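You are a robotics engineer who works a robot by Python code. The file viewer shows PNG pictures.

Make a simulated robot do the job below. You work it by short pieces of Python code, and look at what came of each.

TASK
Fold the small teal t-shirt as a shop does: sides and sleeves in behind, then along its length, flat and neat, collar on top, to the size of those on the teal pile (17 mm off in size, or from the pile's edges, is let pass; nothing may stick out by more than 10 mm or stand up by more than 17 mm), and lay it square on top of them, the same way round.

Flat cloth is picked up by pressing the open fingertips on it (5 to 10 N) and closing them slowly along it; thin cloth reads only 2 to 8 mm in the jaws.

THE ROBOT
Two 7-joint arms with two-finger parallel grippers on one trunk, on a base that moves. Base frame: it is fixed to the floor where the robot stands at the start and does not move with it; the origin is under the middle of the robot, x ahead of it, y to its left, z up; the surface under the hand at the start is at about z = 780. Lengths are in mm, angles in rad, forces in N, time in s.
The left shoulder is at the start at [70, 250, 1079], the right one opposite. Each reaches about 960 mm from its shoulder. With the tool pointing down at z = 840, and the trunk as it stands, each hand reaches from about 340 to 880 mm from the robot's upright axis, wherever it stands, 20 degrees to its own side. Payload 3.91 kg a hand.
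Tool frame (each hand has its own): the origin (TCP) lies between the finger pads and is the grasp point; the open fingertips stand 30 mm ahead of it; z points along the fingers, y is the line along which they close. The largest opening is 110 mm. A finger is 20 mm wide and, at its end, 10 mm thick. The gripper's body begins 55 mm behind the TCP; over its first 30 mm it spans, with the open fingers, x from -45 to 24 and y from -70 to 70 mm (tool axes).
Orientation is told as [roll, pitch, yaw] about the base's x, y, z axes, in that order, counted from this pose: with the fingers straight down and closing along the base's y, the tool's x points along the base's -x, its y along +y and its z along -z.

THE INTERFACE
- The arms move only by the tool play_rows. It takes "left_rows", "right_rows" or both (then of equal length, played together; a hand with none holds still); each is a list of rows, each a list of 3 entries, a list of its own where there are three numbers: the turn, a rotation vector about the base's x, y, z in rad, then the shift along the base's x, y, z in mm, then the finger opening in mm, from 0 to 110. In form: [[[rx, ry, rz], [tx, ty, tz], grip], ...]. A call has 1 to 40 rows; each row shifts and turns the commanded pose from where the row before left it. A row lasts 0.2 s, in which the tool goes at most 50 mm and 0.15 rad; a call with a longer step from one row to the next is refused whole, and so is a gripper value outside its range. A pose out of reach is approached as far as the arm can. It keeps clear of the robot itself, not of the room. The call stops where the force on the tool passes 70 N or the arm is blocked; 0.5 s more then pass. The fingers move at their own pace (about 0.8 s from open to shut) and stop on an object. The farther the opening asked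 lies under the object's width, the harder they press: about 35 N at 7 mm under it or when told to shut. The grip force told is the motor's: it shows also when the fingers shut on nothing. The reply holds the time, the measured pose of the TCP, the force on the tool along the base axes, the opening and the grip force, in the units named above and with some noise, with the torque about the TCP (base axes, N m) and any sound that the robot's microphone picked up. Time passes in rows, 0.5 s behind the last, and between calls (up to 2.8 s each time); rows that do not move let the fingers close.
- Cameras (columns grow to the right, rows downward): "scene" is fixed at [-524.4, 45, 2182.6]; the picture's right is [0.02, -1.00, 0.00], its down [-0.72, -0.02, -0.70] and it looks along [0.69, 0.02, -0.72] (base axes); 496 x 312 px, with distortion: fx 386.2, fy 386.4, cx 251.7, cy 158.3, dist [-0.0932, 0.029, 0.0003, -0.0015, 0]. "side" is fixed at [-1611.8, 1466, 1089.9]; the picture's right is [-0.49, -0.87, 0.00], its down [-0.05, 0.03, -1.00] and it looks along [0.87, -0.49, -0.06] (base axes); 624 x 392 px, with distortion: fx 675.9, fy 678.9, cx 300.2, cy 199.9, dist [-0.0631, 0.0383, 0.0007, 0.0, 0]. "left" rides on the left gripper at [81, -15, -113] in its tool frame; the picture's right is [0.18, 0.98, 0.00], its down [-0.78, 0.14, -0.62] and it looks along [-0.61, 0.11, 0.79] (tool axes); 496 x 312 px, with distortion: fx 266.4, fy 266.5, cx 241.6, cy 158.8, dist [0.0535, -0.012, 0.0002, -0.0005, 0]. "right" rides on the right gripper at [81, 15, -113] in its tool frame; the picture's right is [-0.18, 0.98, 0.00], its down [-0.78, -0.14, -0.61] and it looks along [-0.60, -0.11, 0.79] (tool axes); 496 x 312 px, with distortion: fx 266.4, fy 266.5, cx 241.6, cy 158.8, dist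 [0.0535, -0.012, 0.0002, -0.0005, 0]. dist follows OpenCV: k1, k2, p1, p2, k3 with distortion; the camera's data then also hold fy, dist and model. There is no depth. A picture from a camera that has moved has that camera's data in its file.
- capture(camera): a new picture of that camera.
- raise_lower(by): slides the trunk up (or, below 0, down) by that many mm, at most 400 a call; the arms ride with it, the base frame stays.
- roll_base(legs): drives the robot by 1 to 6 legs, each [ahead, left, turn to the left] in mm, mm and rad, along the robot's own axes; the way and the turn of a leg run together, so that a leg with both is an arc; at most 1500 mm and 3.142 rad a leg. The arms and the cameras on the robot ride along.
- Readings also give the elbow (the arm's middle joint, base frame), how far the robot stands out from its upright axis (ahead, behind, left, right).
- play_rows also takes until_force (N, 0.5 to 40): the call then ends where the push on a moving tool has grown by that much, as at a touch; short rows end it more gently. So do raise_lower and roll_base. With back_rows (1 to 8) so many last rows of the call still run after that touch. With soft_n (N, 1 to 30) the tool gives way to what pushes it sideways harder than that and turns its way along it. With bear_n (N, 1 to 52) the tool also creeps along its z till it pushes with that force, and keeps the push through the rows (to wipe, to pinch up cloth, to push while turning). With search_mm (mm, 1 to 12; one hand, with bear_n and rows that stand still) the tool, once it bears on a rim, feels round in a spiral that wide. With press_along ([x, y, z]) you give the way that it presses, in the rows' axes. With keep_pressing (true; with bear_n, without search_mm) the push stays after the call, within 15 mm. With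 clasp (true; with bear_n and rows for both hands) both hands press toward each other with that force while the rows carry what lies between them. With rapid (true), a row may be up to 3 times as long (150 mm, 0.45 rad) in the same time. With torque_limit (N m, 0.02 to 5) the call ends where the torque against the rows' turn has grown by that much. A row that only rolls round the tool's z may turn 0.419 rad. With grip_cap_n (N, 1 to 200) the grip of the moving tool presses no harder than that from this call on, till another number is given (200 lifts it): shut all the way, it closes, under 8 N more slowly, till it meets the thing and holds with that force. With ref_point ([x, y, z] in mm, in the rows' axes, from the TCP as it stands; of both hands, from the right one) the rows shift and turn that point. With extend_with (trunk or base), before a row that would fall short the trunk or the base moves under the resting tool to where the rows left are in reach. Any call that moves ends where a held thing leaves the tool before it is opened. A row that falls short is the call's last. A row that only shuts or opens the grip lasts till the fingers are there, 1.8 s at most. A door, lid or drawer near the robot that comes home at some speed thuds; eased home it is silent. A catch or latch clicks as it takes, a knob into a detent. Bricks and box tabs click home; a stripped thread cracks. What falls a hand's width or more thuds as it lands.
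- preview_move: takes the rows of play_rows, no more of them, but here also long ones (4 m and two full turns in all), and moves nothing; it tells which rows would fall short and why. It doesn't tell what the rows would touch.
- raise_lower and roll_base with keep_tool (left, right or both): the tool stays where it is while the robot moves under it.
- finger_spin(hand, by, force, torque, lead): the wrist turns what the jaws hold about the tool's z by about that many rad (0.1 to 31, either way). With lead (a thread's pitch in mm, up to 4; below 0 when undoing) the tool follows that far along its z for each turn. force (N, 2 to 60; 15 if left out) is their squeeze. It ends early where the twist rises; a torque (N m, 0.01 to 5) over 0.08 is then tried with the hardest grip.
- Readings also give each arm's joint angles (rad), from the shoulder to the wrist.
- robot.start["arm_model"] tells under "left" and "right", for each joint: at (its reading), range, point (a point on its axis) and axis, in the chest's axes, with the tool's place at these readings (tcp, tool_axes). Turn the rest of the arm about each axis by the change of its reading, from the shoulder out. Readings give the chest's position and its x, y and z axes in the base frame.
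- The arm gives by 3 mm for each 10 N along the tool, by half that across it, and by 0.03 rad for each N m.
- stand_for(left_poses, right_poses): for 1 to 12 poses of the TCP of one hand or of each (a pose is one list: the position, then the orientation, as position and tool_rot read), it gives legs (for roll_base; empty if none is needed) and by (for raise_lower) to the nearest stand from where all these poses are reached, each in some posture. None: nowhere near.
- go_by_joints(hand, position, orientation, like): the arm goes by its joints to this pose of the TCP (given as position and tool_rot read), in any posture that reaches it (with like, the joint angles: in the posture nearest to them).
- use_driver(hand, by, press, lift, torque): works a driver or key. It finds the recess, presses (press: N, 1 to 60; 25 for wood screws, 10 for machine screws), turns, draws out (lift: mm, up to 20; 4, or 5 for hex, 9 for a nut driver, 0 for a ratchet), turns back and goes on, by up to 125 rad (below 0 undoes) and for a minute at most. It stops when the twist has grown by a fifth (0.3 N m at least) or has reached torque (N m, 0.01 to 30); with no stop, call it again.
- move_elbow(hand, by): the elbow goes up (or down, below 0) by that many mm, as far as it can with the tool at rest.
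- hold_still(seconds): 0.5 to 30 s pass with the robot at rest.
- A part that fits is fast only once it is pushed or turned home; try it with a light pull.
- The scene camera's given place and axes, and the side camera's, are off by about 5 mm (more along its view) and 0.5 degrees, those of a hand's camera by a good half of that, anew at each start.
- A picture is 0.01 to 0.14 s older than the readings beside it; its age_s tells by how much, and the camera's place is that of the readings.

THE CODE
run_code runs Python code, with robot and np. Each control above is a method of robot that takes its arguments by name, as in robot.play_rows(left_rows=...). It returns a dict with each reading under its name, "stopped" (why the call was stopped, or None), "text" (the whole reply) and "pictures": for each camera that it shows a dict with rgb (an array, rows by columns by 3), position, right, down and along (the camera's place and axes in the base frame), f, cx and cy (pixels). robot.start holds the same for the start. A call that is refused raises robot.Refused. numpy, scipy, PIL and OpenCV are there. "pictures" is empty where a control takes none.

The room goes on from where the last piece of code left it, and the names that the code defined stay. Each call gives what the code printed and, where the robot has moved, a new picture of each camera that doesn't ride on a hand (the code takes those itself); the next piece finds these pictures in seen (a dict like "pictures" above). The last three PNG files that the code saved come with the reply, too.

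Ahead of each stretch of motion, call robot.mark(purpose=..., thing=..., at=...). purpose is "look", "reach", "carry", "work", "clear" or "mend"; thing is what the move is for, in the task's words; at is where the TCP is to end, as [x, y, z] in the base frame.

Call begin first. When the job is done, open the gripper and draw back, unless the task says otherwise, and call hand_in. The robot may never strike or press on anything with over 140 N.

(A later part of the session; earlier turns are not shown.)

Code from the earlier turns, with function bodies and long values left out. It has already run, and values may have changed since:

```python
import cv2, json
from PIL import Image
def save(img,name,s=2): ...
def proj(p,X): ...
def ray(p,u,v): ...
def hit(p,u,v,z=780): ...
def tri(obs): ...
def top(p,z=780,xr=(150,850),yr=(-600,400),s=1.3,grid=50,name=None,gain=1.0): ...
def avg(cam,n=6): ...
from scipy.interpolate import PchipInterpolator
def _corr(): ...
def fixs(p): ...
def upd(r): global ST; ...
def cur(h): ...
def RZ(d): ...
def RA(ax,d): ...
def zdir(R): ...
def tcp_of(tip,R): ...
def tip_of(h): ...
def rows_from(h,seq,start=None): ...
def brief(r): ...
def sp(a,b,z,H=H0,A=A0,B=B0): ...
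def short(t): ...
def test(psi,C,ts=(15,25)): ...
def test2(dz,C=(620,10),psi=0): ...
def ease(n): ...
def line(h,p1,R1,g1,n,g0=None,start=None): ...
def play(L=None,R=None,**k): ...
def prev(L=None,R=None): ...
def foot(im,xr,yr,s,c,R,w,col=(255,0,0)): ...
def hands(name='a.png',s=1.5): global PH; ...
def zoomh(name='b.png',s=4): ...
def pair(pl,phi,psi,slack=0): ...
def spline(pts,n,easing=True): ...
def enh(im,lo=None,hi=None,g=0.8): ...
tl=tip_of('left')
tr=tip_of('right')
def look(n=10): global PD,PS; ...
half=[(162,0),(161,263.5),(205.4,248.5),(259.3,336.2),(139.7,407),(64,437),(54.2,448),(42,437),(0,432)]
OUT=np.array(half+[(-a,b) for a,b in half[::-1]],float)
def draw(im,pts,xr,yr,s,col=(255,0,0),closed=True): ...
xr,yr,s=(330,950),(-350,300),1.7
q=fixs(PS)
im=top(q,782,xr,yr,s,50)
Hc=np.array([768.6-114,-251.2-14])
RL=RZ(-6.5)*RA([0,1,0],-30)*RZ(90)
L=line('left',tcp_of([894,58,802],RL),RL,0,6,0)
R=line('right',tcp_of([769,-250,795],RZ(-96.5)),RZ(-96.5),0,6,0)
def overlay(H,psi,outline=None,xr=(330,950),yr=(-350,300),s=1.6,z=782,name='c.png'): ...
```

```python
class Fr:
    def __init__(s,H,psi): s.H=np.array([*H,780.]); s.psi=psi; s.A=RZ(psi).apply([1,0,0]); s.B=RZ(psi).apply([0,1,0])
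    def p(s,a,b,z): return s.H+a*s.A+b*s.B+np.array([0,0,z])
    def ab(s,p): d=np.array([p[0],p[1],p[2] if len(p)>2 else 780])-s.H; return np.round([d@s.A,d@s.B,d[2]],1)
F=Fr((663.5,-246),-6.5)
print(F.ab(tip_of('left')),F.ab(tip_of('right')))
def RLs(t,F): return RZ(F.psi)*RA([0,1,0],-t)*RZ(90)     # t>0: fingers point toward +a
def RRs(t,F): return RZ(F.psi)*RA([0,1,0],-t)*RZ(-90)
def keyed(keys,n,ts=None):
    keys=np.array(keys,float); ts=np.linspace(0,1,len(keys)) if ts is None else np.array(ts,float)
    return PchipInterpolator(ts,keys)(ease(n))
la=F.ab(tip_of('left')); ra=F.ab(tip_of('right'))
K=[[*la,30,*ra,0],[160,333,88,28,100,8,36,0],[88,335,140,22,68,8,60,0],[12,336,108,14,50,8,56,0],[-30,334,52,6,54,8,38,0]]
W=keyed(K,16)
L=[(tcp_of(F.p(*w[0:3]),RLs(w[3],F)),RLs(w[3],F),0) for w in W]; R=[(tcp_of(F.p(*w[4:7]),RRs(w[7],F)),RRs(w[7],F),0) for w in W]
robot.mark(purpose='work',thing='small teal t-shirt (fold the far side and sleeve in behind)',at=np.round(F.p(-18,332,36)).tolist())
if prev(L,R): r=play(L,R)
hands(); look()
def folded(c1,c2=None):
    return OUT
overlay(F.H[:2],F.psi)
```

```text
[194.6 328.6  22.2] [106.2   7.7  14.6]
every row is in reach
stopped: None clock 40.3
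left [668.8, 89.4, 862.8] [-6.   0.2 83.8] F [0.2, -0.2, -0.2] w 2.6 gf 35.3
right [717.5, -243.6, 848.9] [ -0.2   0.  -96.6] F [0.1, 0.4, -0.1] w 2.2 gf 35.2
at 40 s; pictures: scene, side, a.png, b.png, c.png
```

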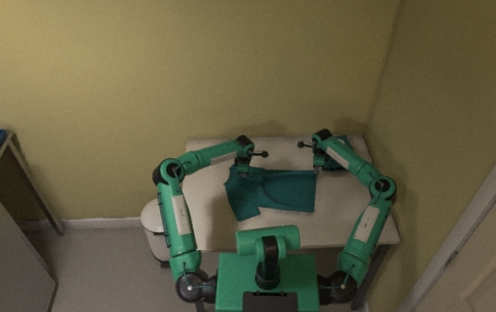

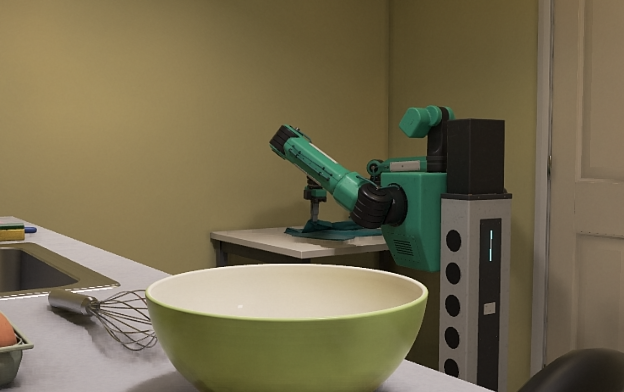

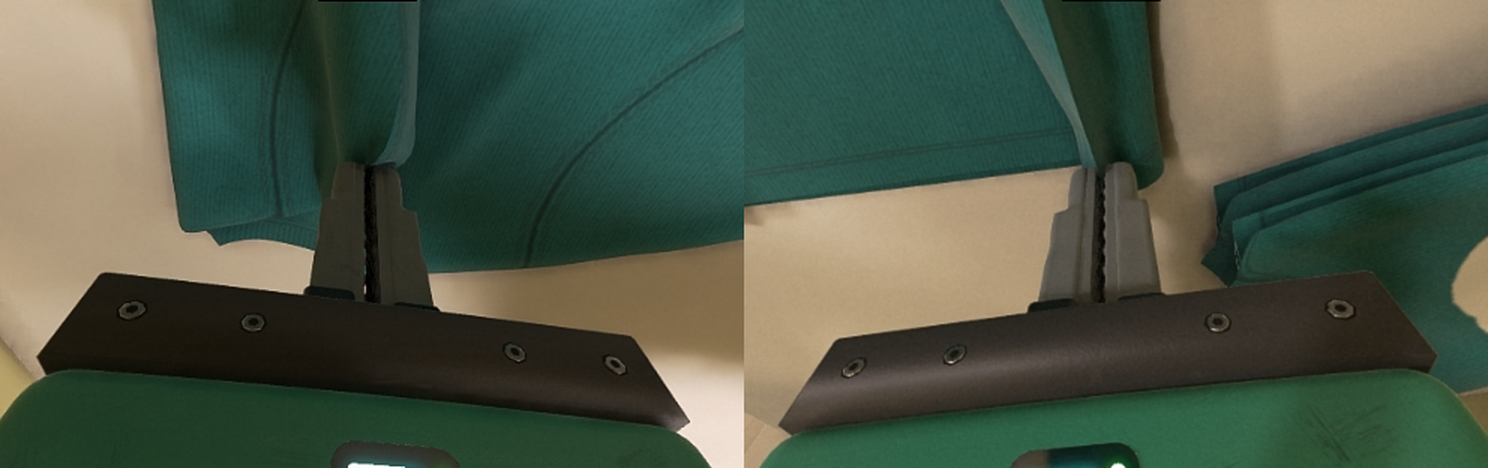

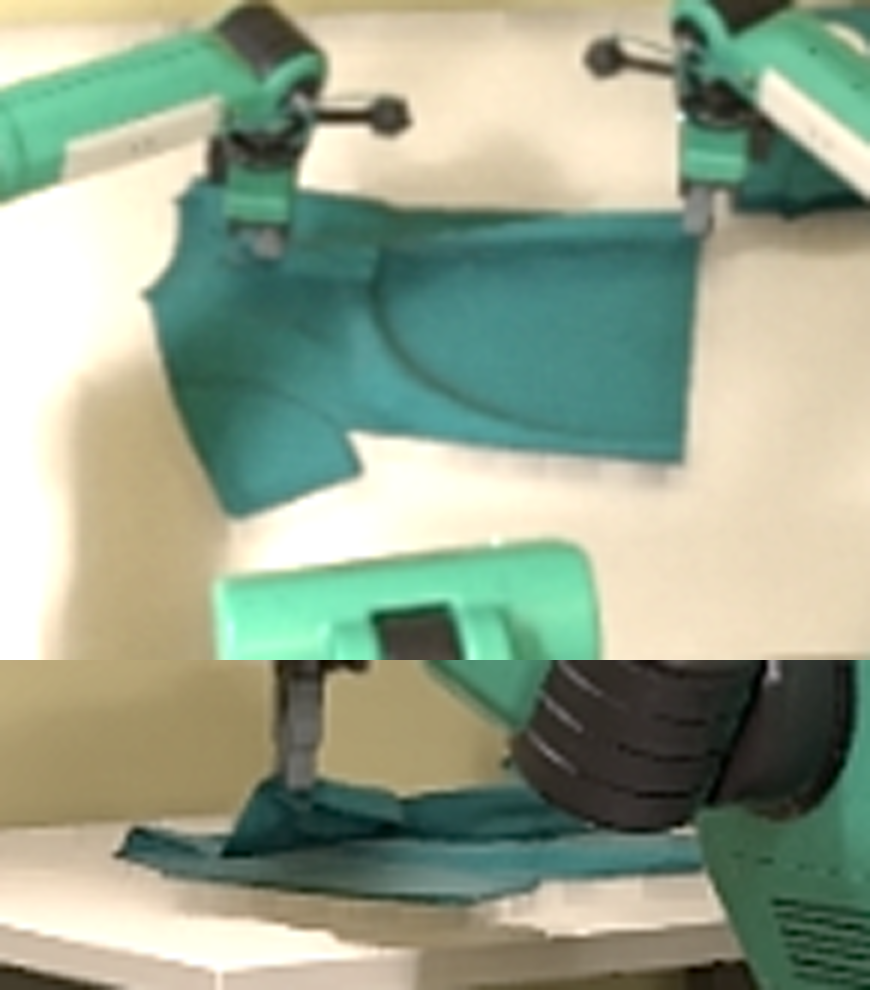

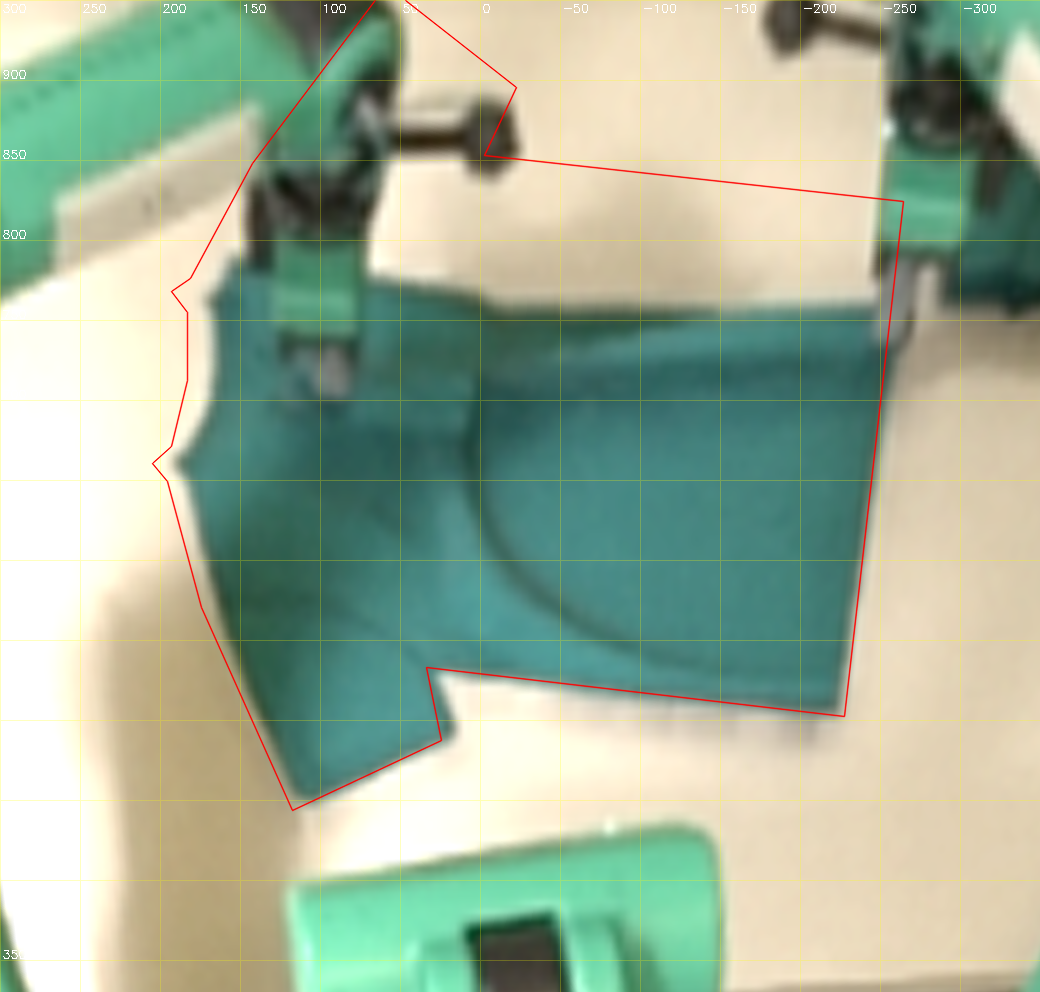

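```python
def ftop(p,F,z,ar,br,s=3,grid=25,gain=1.4,lines=()):
    As=np.arange(ar[1],ar[0],-1/s);Bs=np.arange(br[1],br[0],-1/s); a,b=np.meshgrid(As,Bs,indexing='ij')
    X=F.H+a[...,None]*F.A+b[...,None]*F.B+np.array([0,0,z])
    uv=np.nan_to_num(proj(p,X),nan=-10).astype(np.float32)
    im=cv2.remap(np.ascontiguousarray(p['rgb']),uv[...,0],uv[...,1],cv2.INTER_CUBIC); im=np.clip(im*float(gain),0,255).astype(np.uint8); ov=im.copy()
    for x in range(int(np.ceil(ar[0]/grid))*grid,int(ar[1])+1,grid):
        r=int(round((ar[1]-x)*s)); cv2.line(ov,(0,r),(im.shape[1],r),(255,255,0),1)
    for y in range(int(np.ceil(br[0]/grid))*grid,int(br[1])+1,grid):
        c=int(round((br[1]-y)*s)); cv2.line(ov,(c,0),(c,im.shape[0]),(255,255,0),1)
    im=cv2.addWeighted(im,0.78,ov,0.22,0)
    for x in range(int(np.ceil(ar[0]/grid))*grid,int(ar[1])+1,grid): cv2.putText(im,str(x),(2,int((ar[1]-x)*s)-2),0,0.4,(255,80,80),1)
    for y in range(int(np.ceil(br[0]/grid))*grid,int(br[1])+1,grid): cv2.putText(im,str(y),(int((br[1]-y)*s)+2,12),0,0.4,(255,80,80),1)
    for x in lines: r=int(round((ar[1]-x)*s)); cv2.line(im,(0,r),(im.shape[1],r),(255,0,0),1)
    return im
def ends(F,zl=6,zr=6,ar=(-180,140),name='c.png',lines=(91,-91),s=3,bl=(270,470),br=(-50,150)):
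    Image.fromarray(np.hstack([ftop(PH['left'],F,zl,ar,bl,s,lines=lines),ftop(PH['right'],F,zr,ar,br,s,lines=lines)])).save(name)
ends(F)
```

```text
at 40 s; pictures: c.png
```

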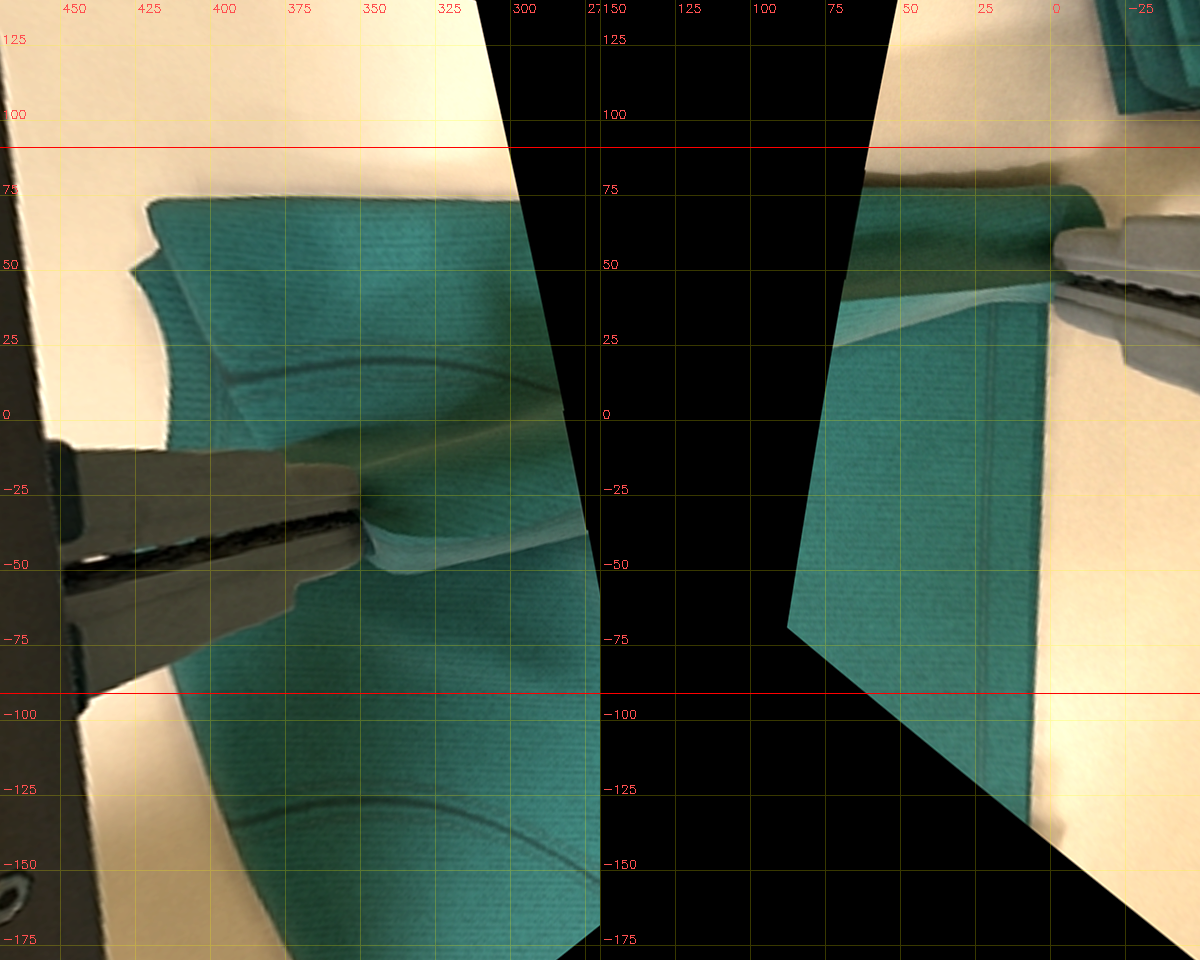

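```python
la=F.ab(tip_of('left')); ra=F.ab(tip_of('right')); print(la,ra)
K=[[*la,6,*ra,0],[-42,326,28,3,57,9,25,0],[-36,320,15,0,63,10,15,0],[-20,317,11,0,70,11,10,0]]
W=keyed(K,9)
L=[(tcp_of(F.p(*w[0:3]),RLs(w[3],F)),RLs(w[3],F),0) for w in W]; R=[(tcp_of(F.p(*w[4:7]),RRs(w[7],F)),RRs(w[7],F),0) for w in W]
r=play(L,R)
hands(); look(); ends(F)
```

```text
[-29.6 333.8  53. ] [53.3  8.5 38.9]
stopped: None clock 42.5
left [679.6, 70.6, 820.7] [ 0.   0.1 83.3] F [-0.3, 0.2, 0.1] w 2.6 gf 34.7
right [734.1, -242.6, 819.9] [  0.2   0.1 -96.5] F [-0.4, -0.2, 0.6] w 2.2 gf 35.2
at 43 s; pictures: scene, side, a.png, b.png, c.png
```

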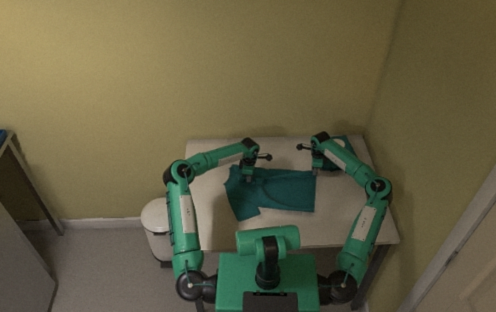

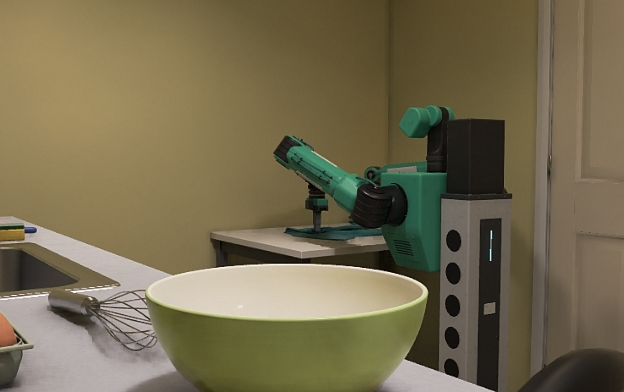

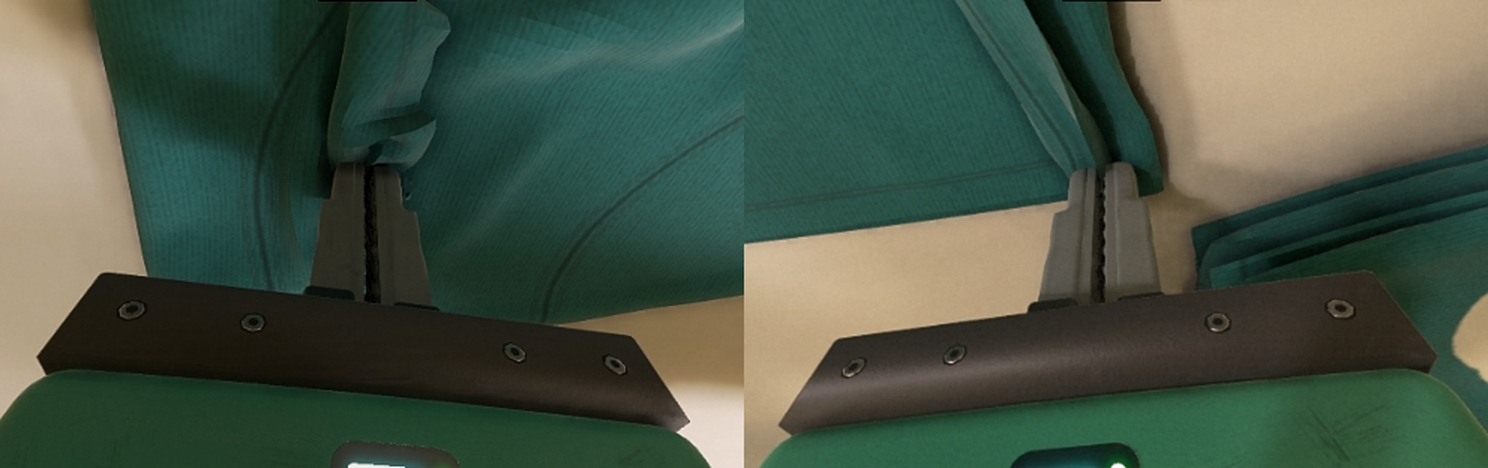

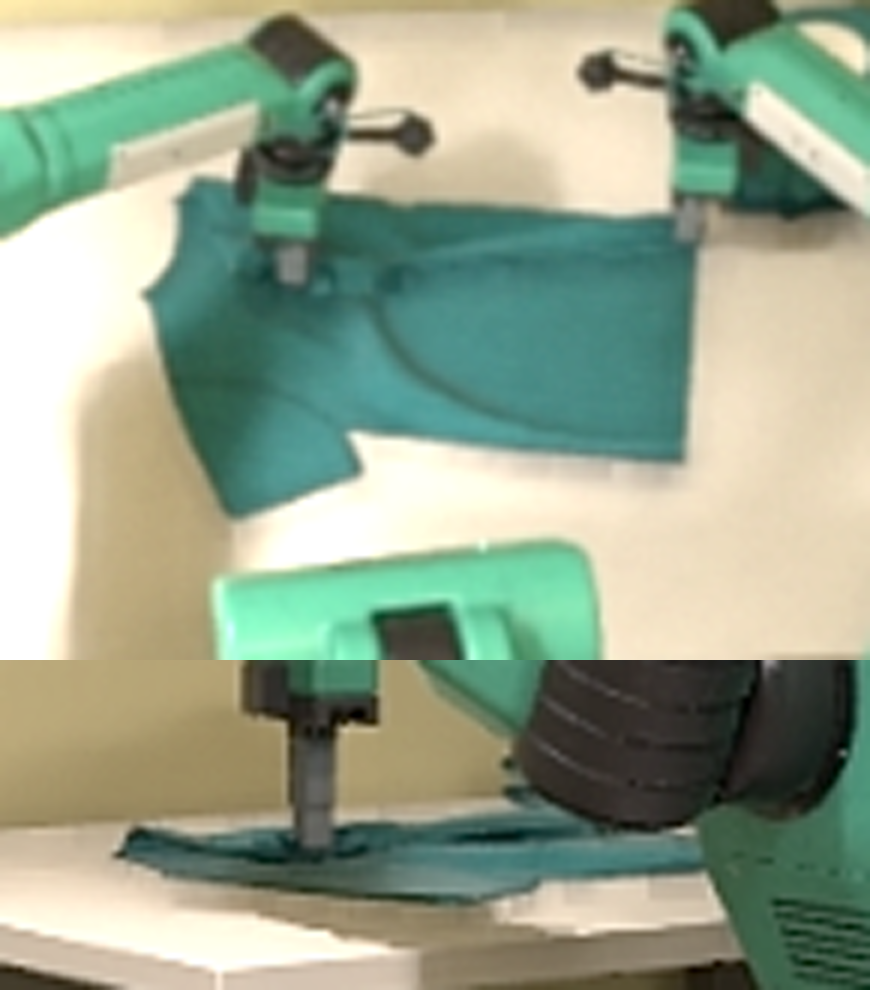

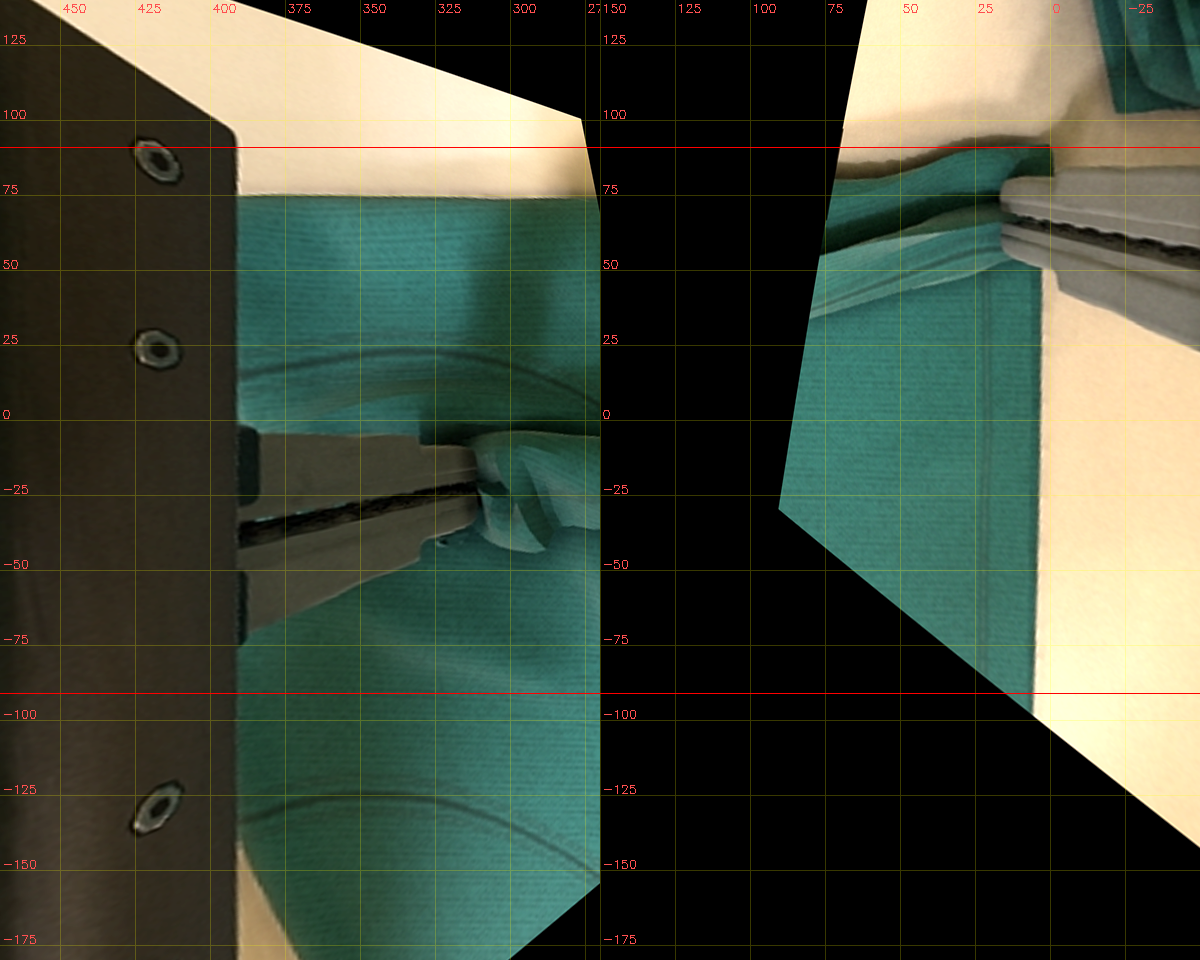

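```python
robot.mark(purpose='work',thing='small teal t-shirt (smooth the ridge out of the back)',at=np.round(F.p(-20,331,34)).tolist())
def rws(sh,g): return [[0,0,0],np.array(sh,float).tolist(),g]
Lr=[rws([0,0,0],0)]*5+[rws(F.B*14/5,0)]*5+[rws([0,0,0],0)]
Rr=[rws([0,0,0],0)]*5+[rws(-F.B*6/5,0)]*5+[rws([0,0,0],0)]
r=upd(robot.play_rows(left_rows=Lr,right_rows=Rr,bear_n=4)); brief(r)
print(F.ab(tip_of('left')),F.ab(tip_of('right')))
hands(); look(); overlay(F.H[:2],F.psi)
```

```text
stopped: None clock 45.5
left [680.6, 84.6, 815.5] [-0.1  0.2 83.3] F [-0.1, -2.5, 3.8] w 2.6 gf 34.8
right [732.8, -248.6, 812.9] [  0.2   0.2 -96.5] F [0.3, 1.9, 2.2] w 2.2 gf 34.9
[-20.4 330.3   5.5] [69.3  5.4  2.9]
at 47 s; pictures: scene, side, a.png, b.png, c.png
```

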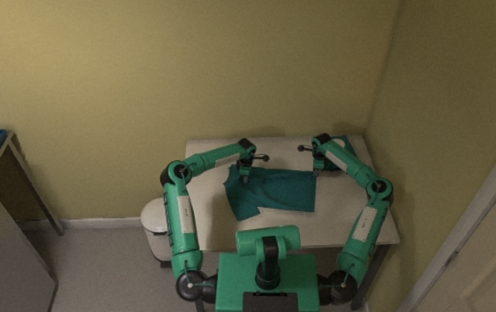

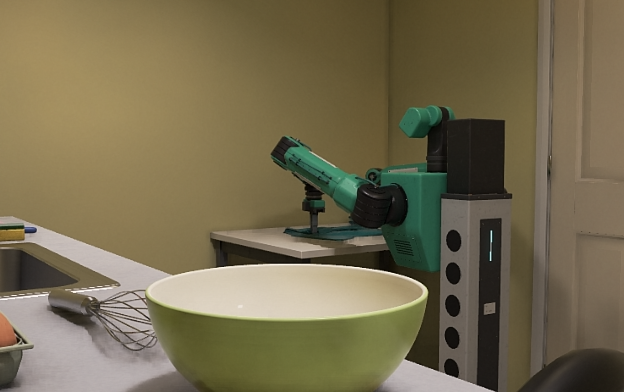

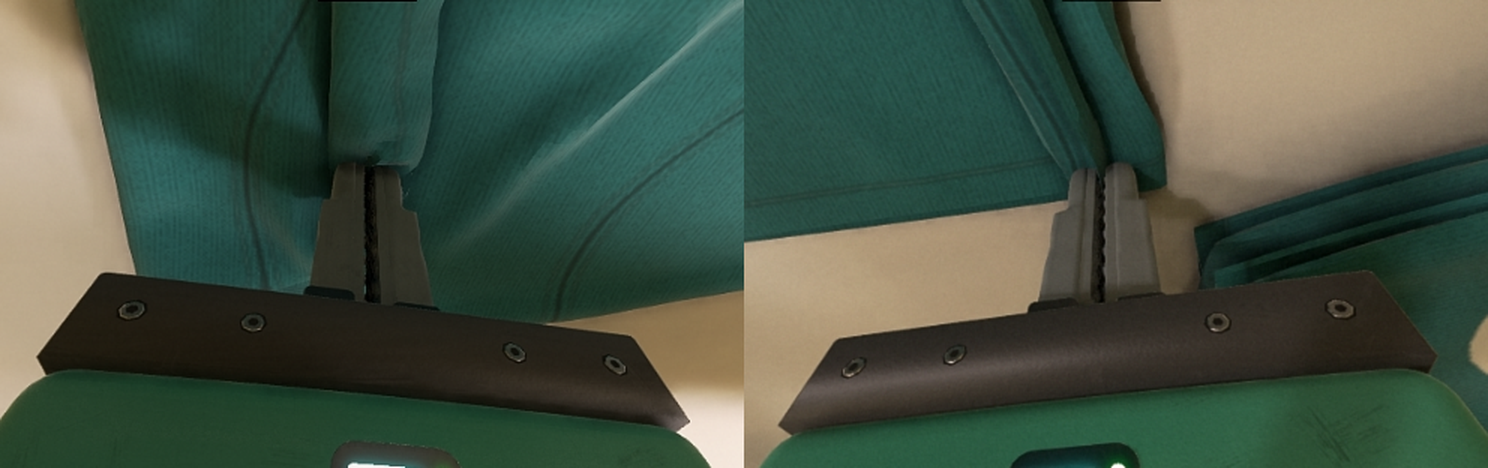

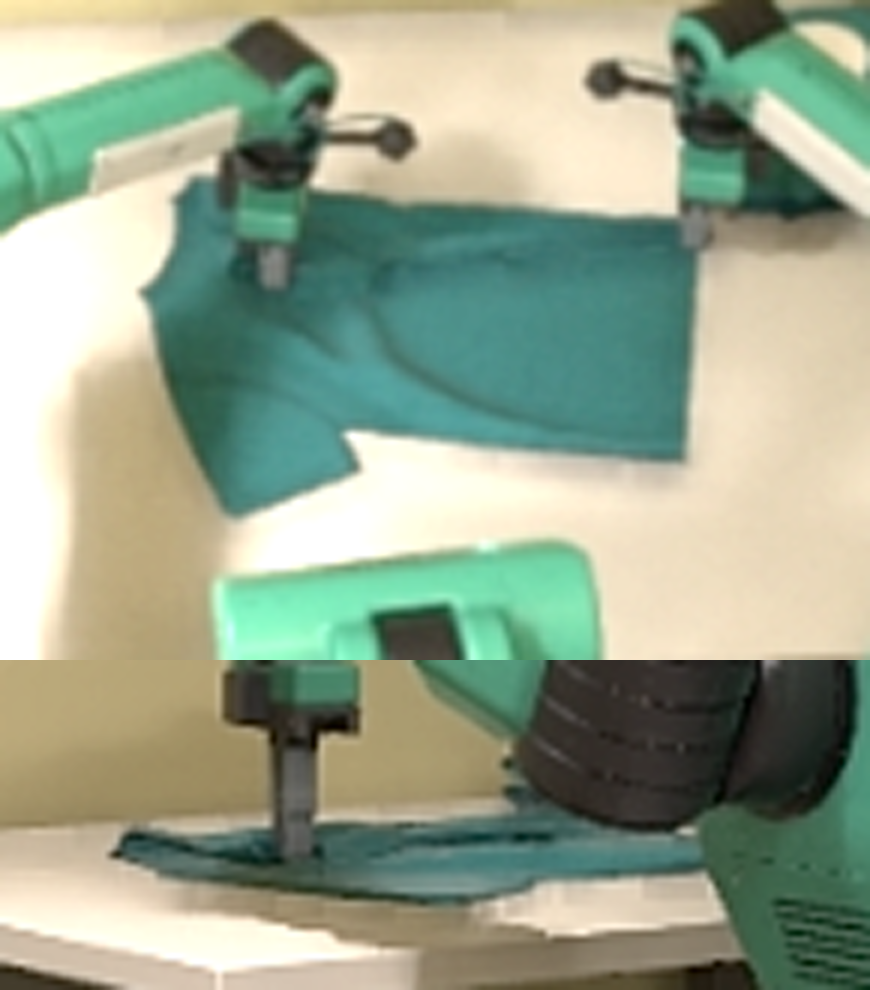

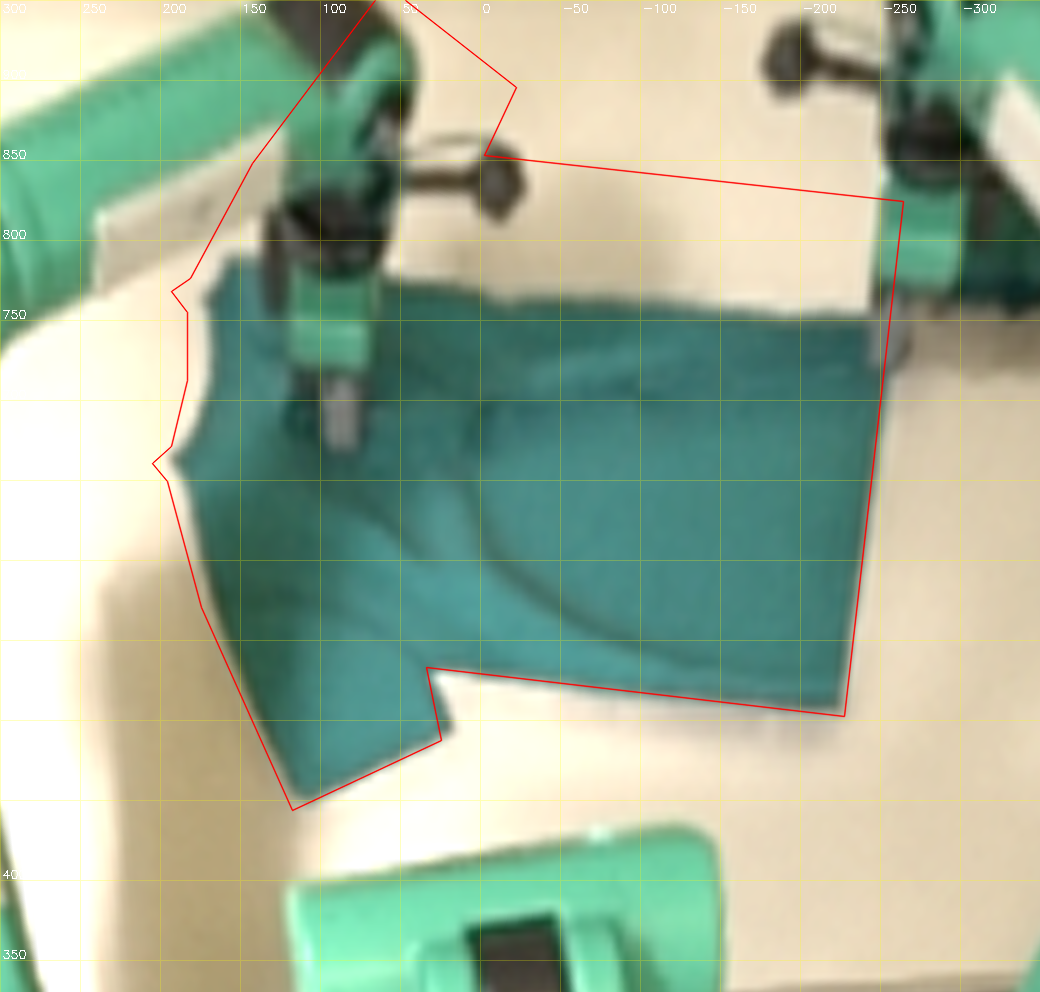

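```python
robot.mark(purpose='mend',thing='small teal t-shirt (set the far fold to the pile\'s width)',at=np.round(F.p(-20,333,40)).tolist())
la=F.ab(tip_of('left')); ra=F.ab(tip_of('right'))
K=[[*la,0,*ra,0],[0,334,62,0,66,8,26,0],[75,336,118,8,82,8,34,0],[150,336,72,14,108,8,18,0],[166,336,46,16,114,8,13,0]]
W=keyed(K,13)
def two(W,F,g=0):
    return ([(tcp_of(F.p(*w[0:3]),RLs(w[3],F)),RLs(w[3],F),g) for w in W],[(tcp_of(F.p(*w[4:7]),RRs(w[7],F)),RRs(w[7],F),g) for w in W])
L,R=two(W,F)
if prev(L,R): r=play(L,R)
hands(); look(); ends(F,ar=(-100,220))
```

```text
every row is in reach
stopped: None clock 50.8
left [858.1, 70.9, 853.9] [-15.7  -0.1  83.4] F [0.1, -0.1, 0.0] w 2.6 gf 34.6
right [778.7, -251.2, 821.2] [ -0.1  -0.2 -96.6] F [0.2, 0.5, 0.0] w 2.2 gf 35.2
at 51 s; pictures: scene, side, a.png, b.png, c.png
```

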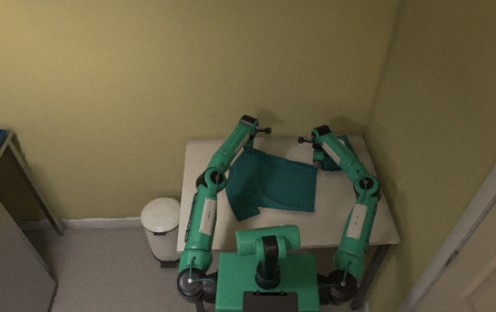

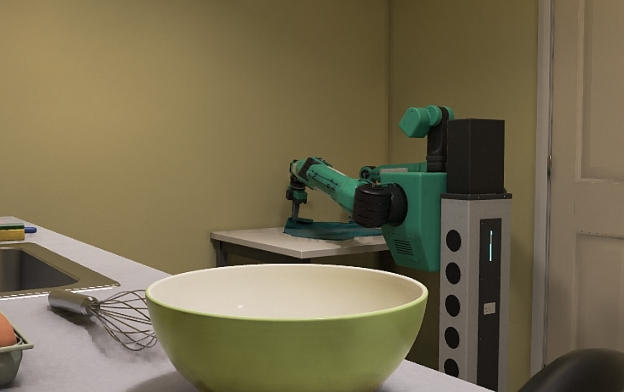

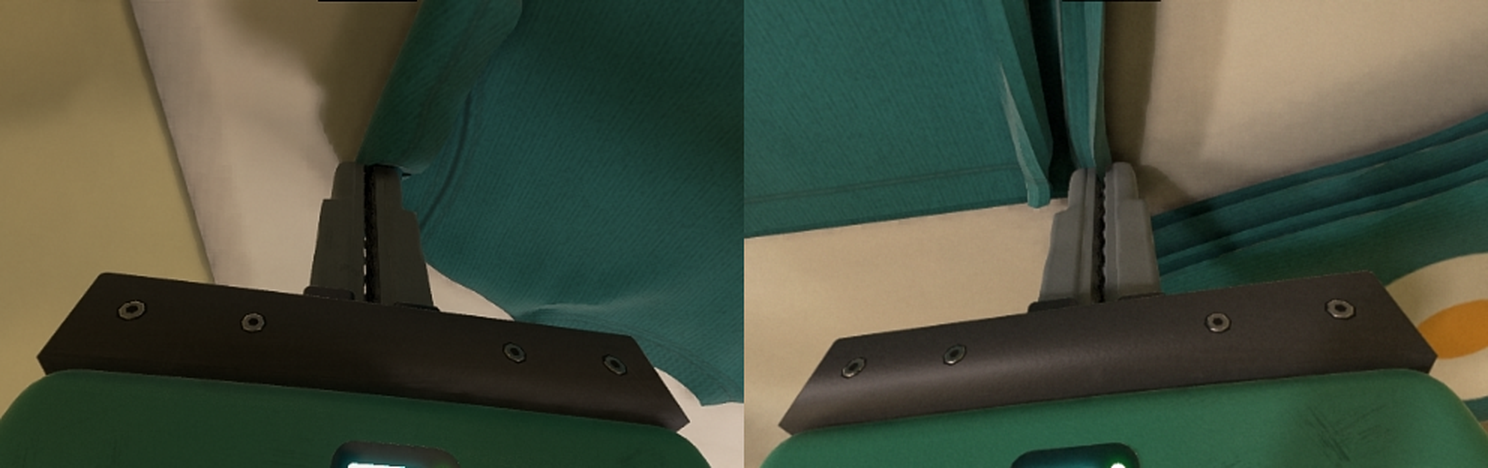

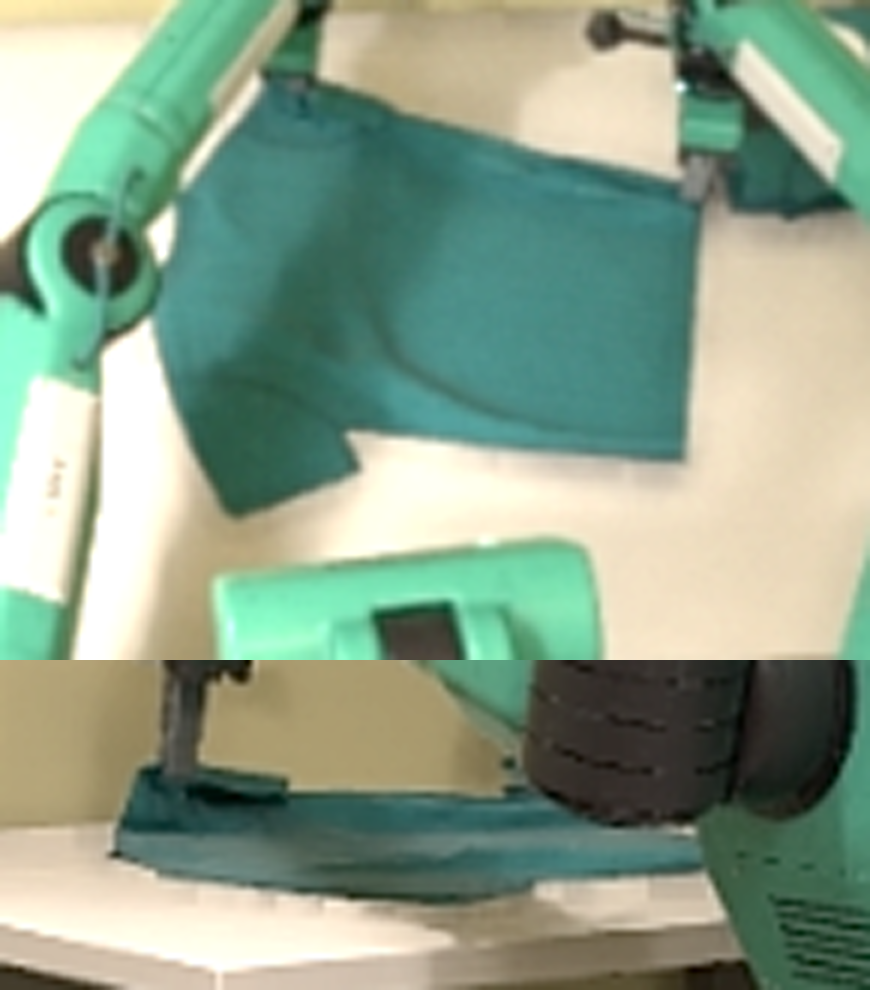

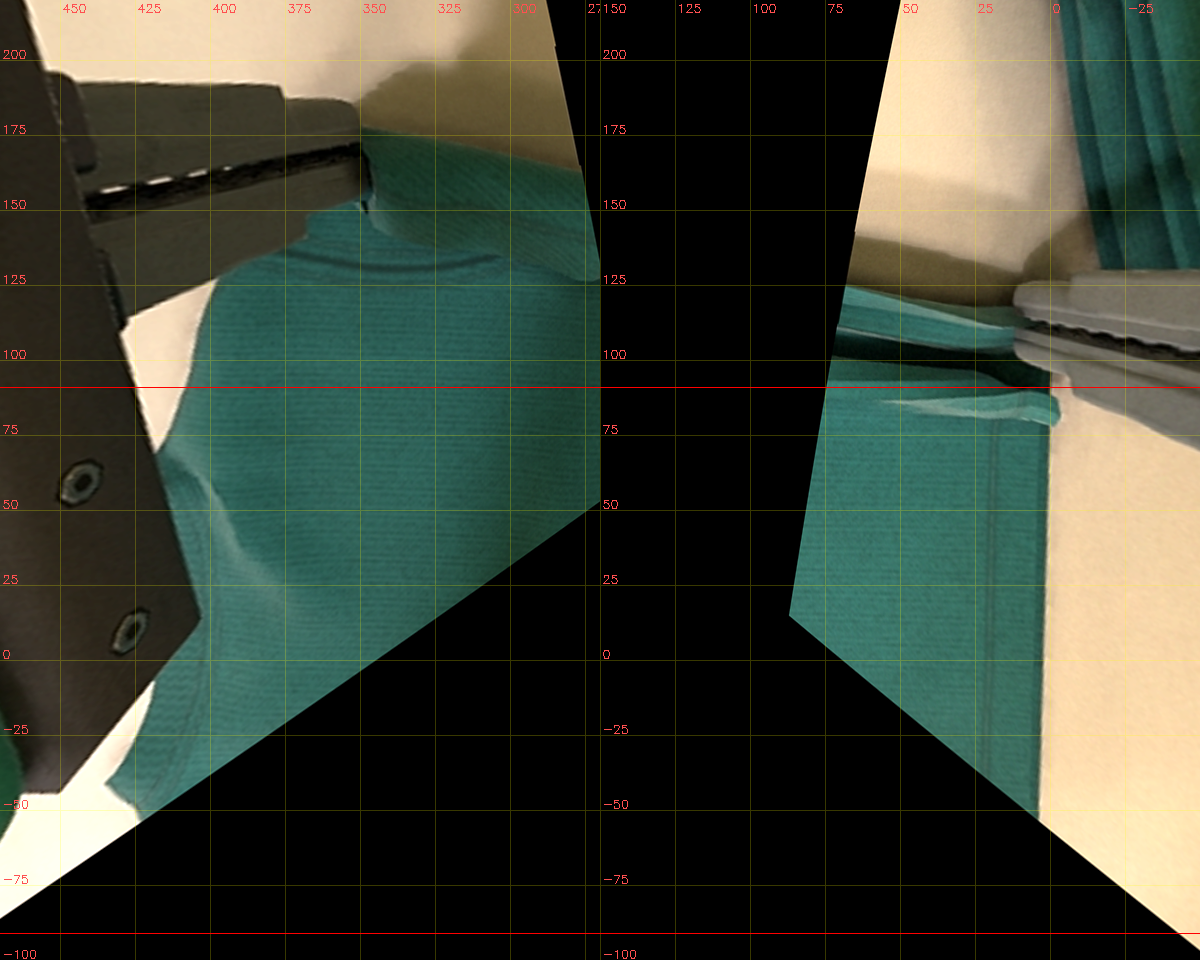

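```python
robot.mark(purpose='work',thing='small teal t-shirt (fold the far side and sleeve in behind)',at=np.round(F.p(-12,333,44)).tolist())
la=F.ab(tip_of('left')); ra=F.ab(tip_of('right')); print(la,ra)
K=[[*la,16,*ra,0],[135,336,74,14,110,8,20,0],[96,336,90,10,98,8,27,0],[52,335,66,6,84,8,25,0],[12,334,38,2,74,8,19,0],[-10,333,24,0,69,8,15,0]]
L,R=two(keyed(K,14),F)
r=play(L,R)
hands(); look(); ends(F)
```

```text
[165.6 336.9  45. ] [115.    7.8  11.2]
stopped: None clock 54.9
left [691.5, 86.3, 833.0] [-0.3  0.  83.9] F [0.3, -0.4, -0.1] w 2.6 gf 34.7
right [733.3, -245.9, 825.5] [ -0.2  -0.2 -96.6] F [0.4, 0.3, 0.0] w 2.2 gf 35.4
at 55 s; pictures: scene, side, a.png, b.png, c.png
```

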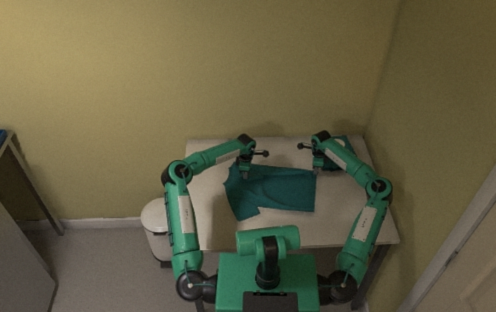

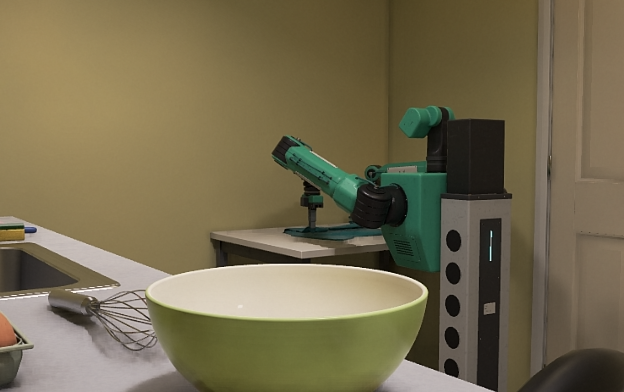

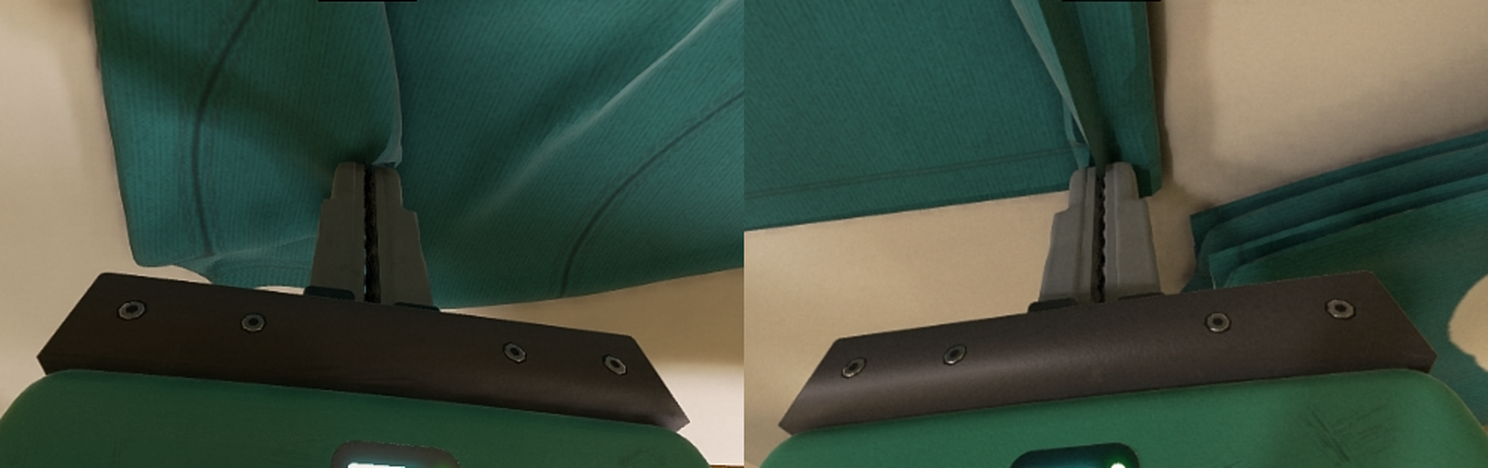

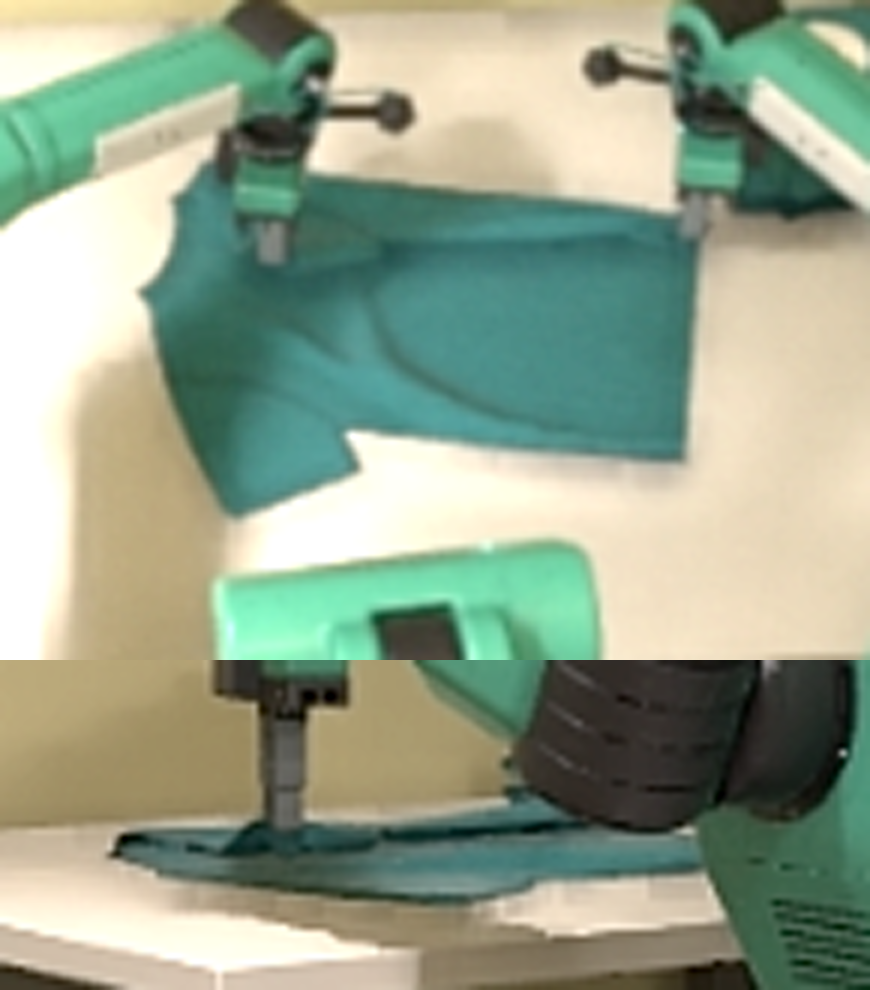

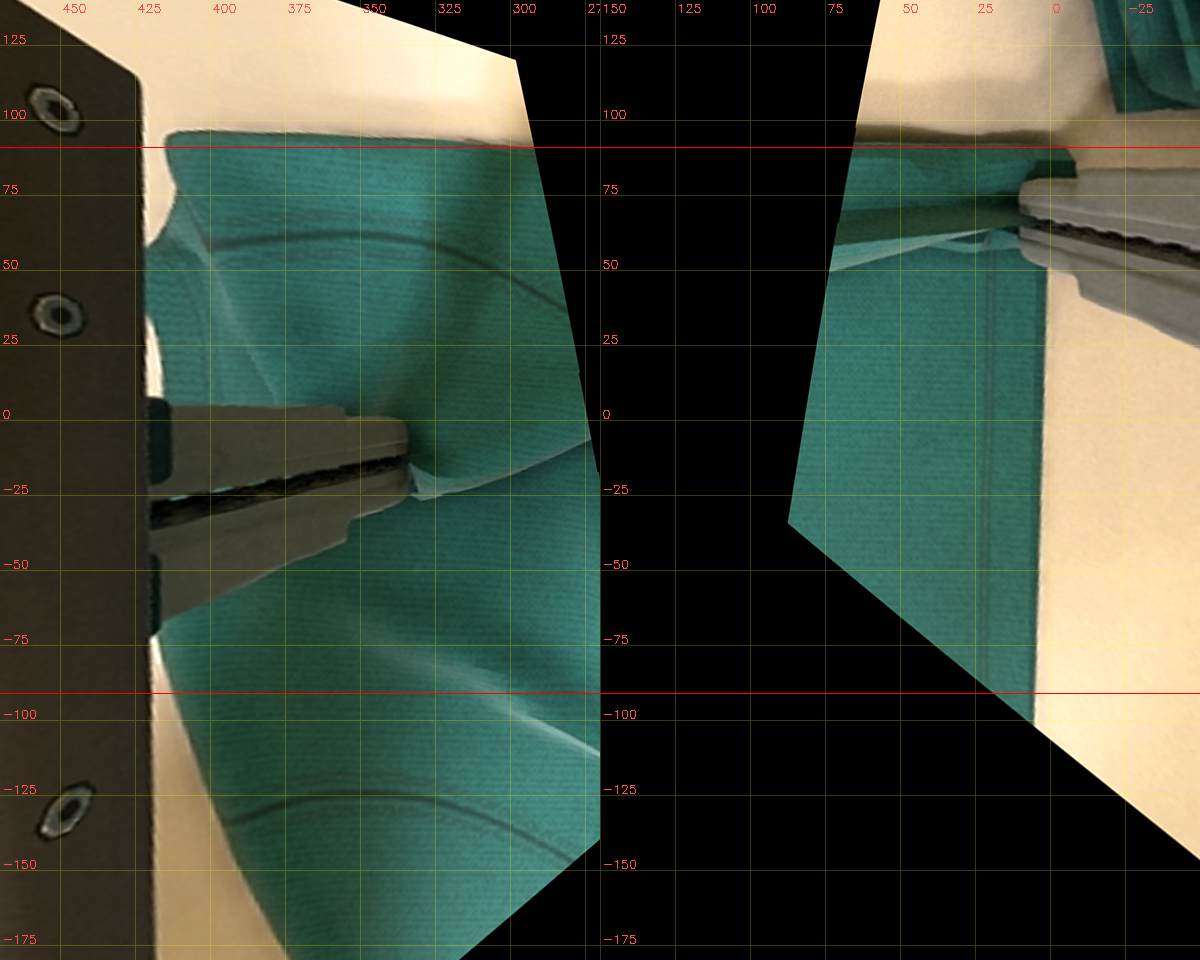

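```python
la=F.ab(tip_of('left')); ra=F.ab(tip_of('right'))
K=[[*la,0,*ra,0],[-17,333,17,0,68,8,11,0],[-21,333,9,0,67,8,6,0]]
L,R=two(keyed(K,4),F); r=play(L,R)
gs=[0,0,0,6,12,18,24,30,36,40]
Lr=[];Rr=[];g0=0
for g in gs:
    Lr.append(rws(-F.A*(g-g0)/2,g)); Rr.append(rws(-F.A*(min(g,36)-min(g0,36))/2,min(g,36))); g0=g
r=upd(robot.play_rows(left_rows=Lr,right_rows=Rr,bear_n=2)); brief(r)
print(F.ab(tip_of('left')),F.ab(tip_of('right')))
hands(); look(); ends(F)
```

```text
stopped: None clock 56.2
left [680.1, 87.1, 819.9] [ 0.1  0.1 83.4] F [0.6, -0.1, 1.5] w 2.6 gf 34.6
right [730.7, -245.6, 816.0] [  0.3  -0.1 -96.6] F [0.1, 0.2, 1.0] w 2.2 gf 35.1
stopped: None clock 58.9
left [660.6, 89.2, 816.0] [ 0.2  0.  83.3] F [0.7, 0.1, 0.9] w 37.7 gf 0.7
right [712.9, -243.8, 812.4] [  0.1   0.  -96.5] F [0.5, 0.6, 1.5] w 35.5 gf 0.1
[-40.9 332.7   6. ] [48.9  7.8  2.4]
at 59 s; pictures: scene, side, a.png, b.png, c.png
```

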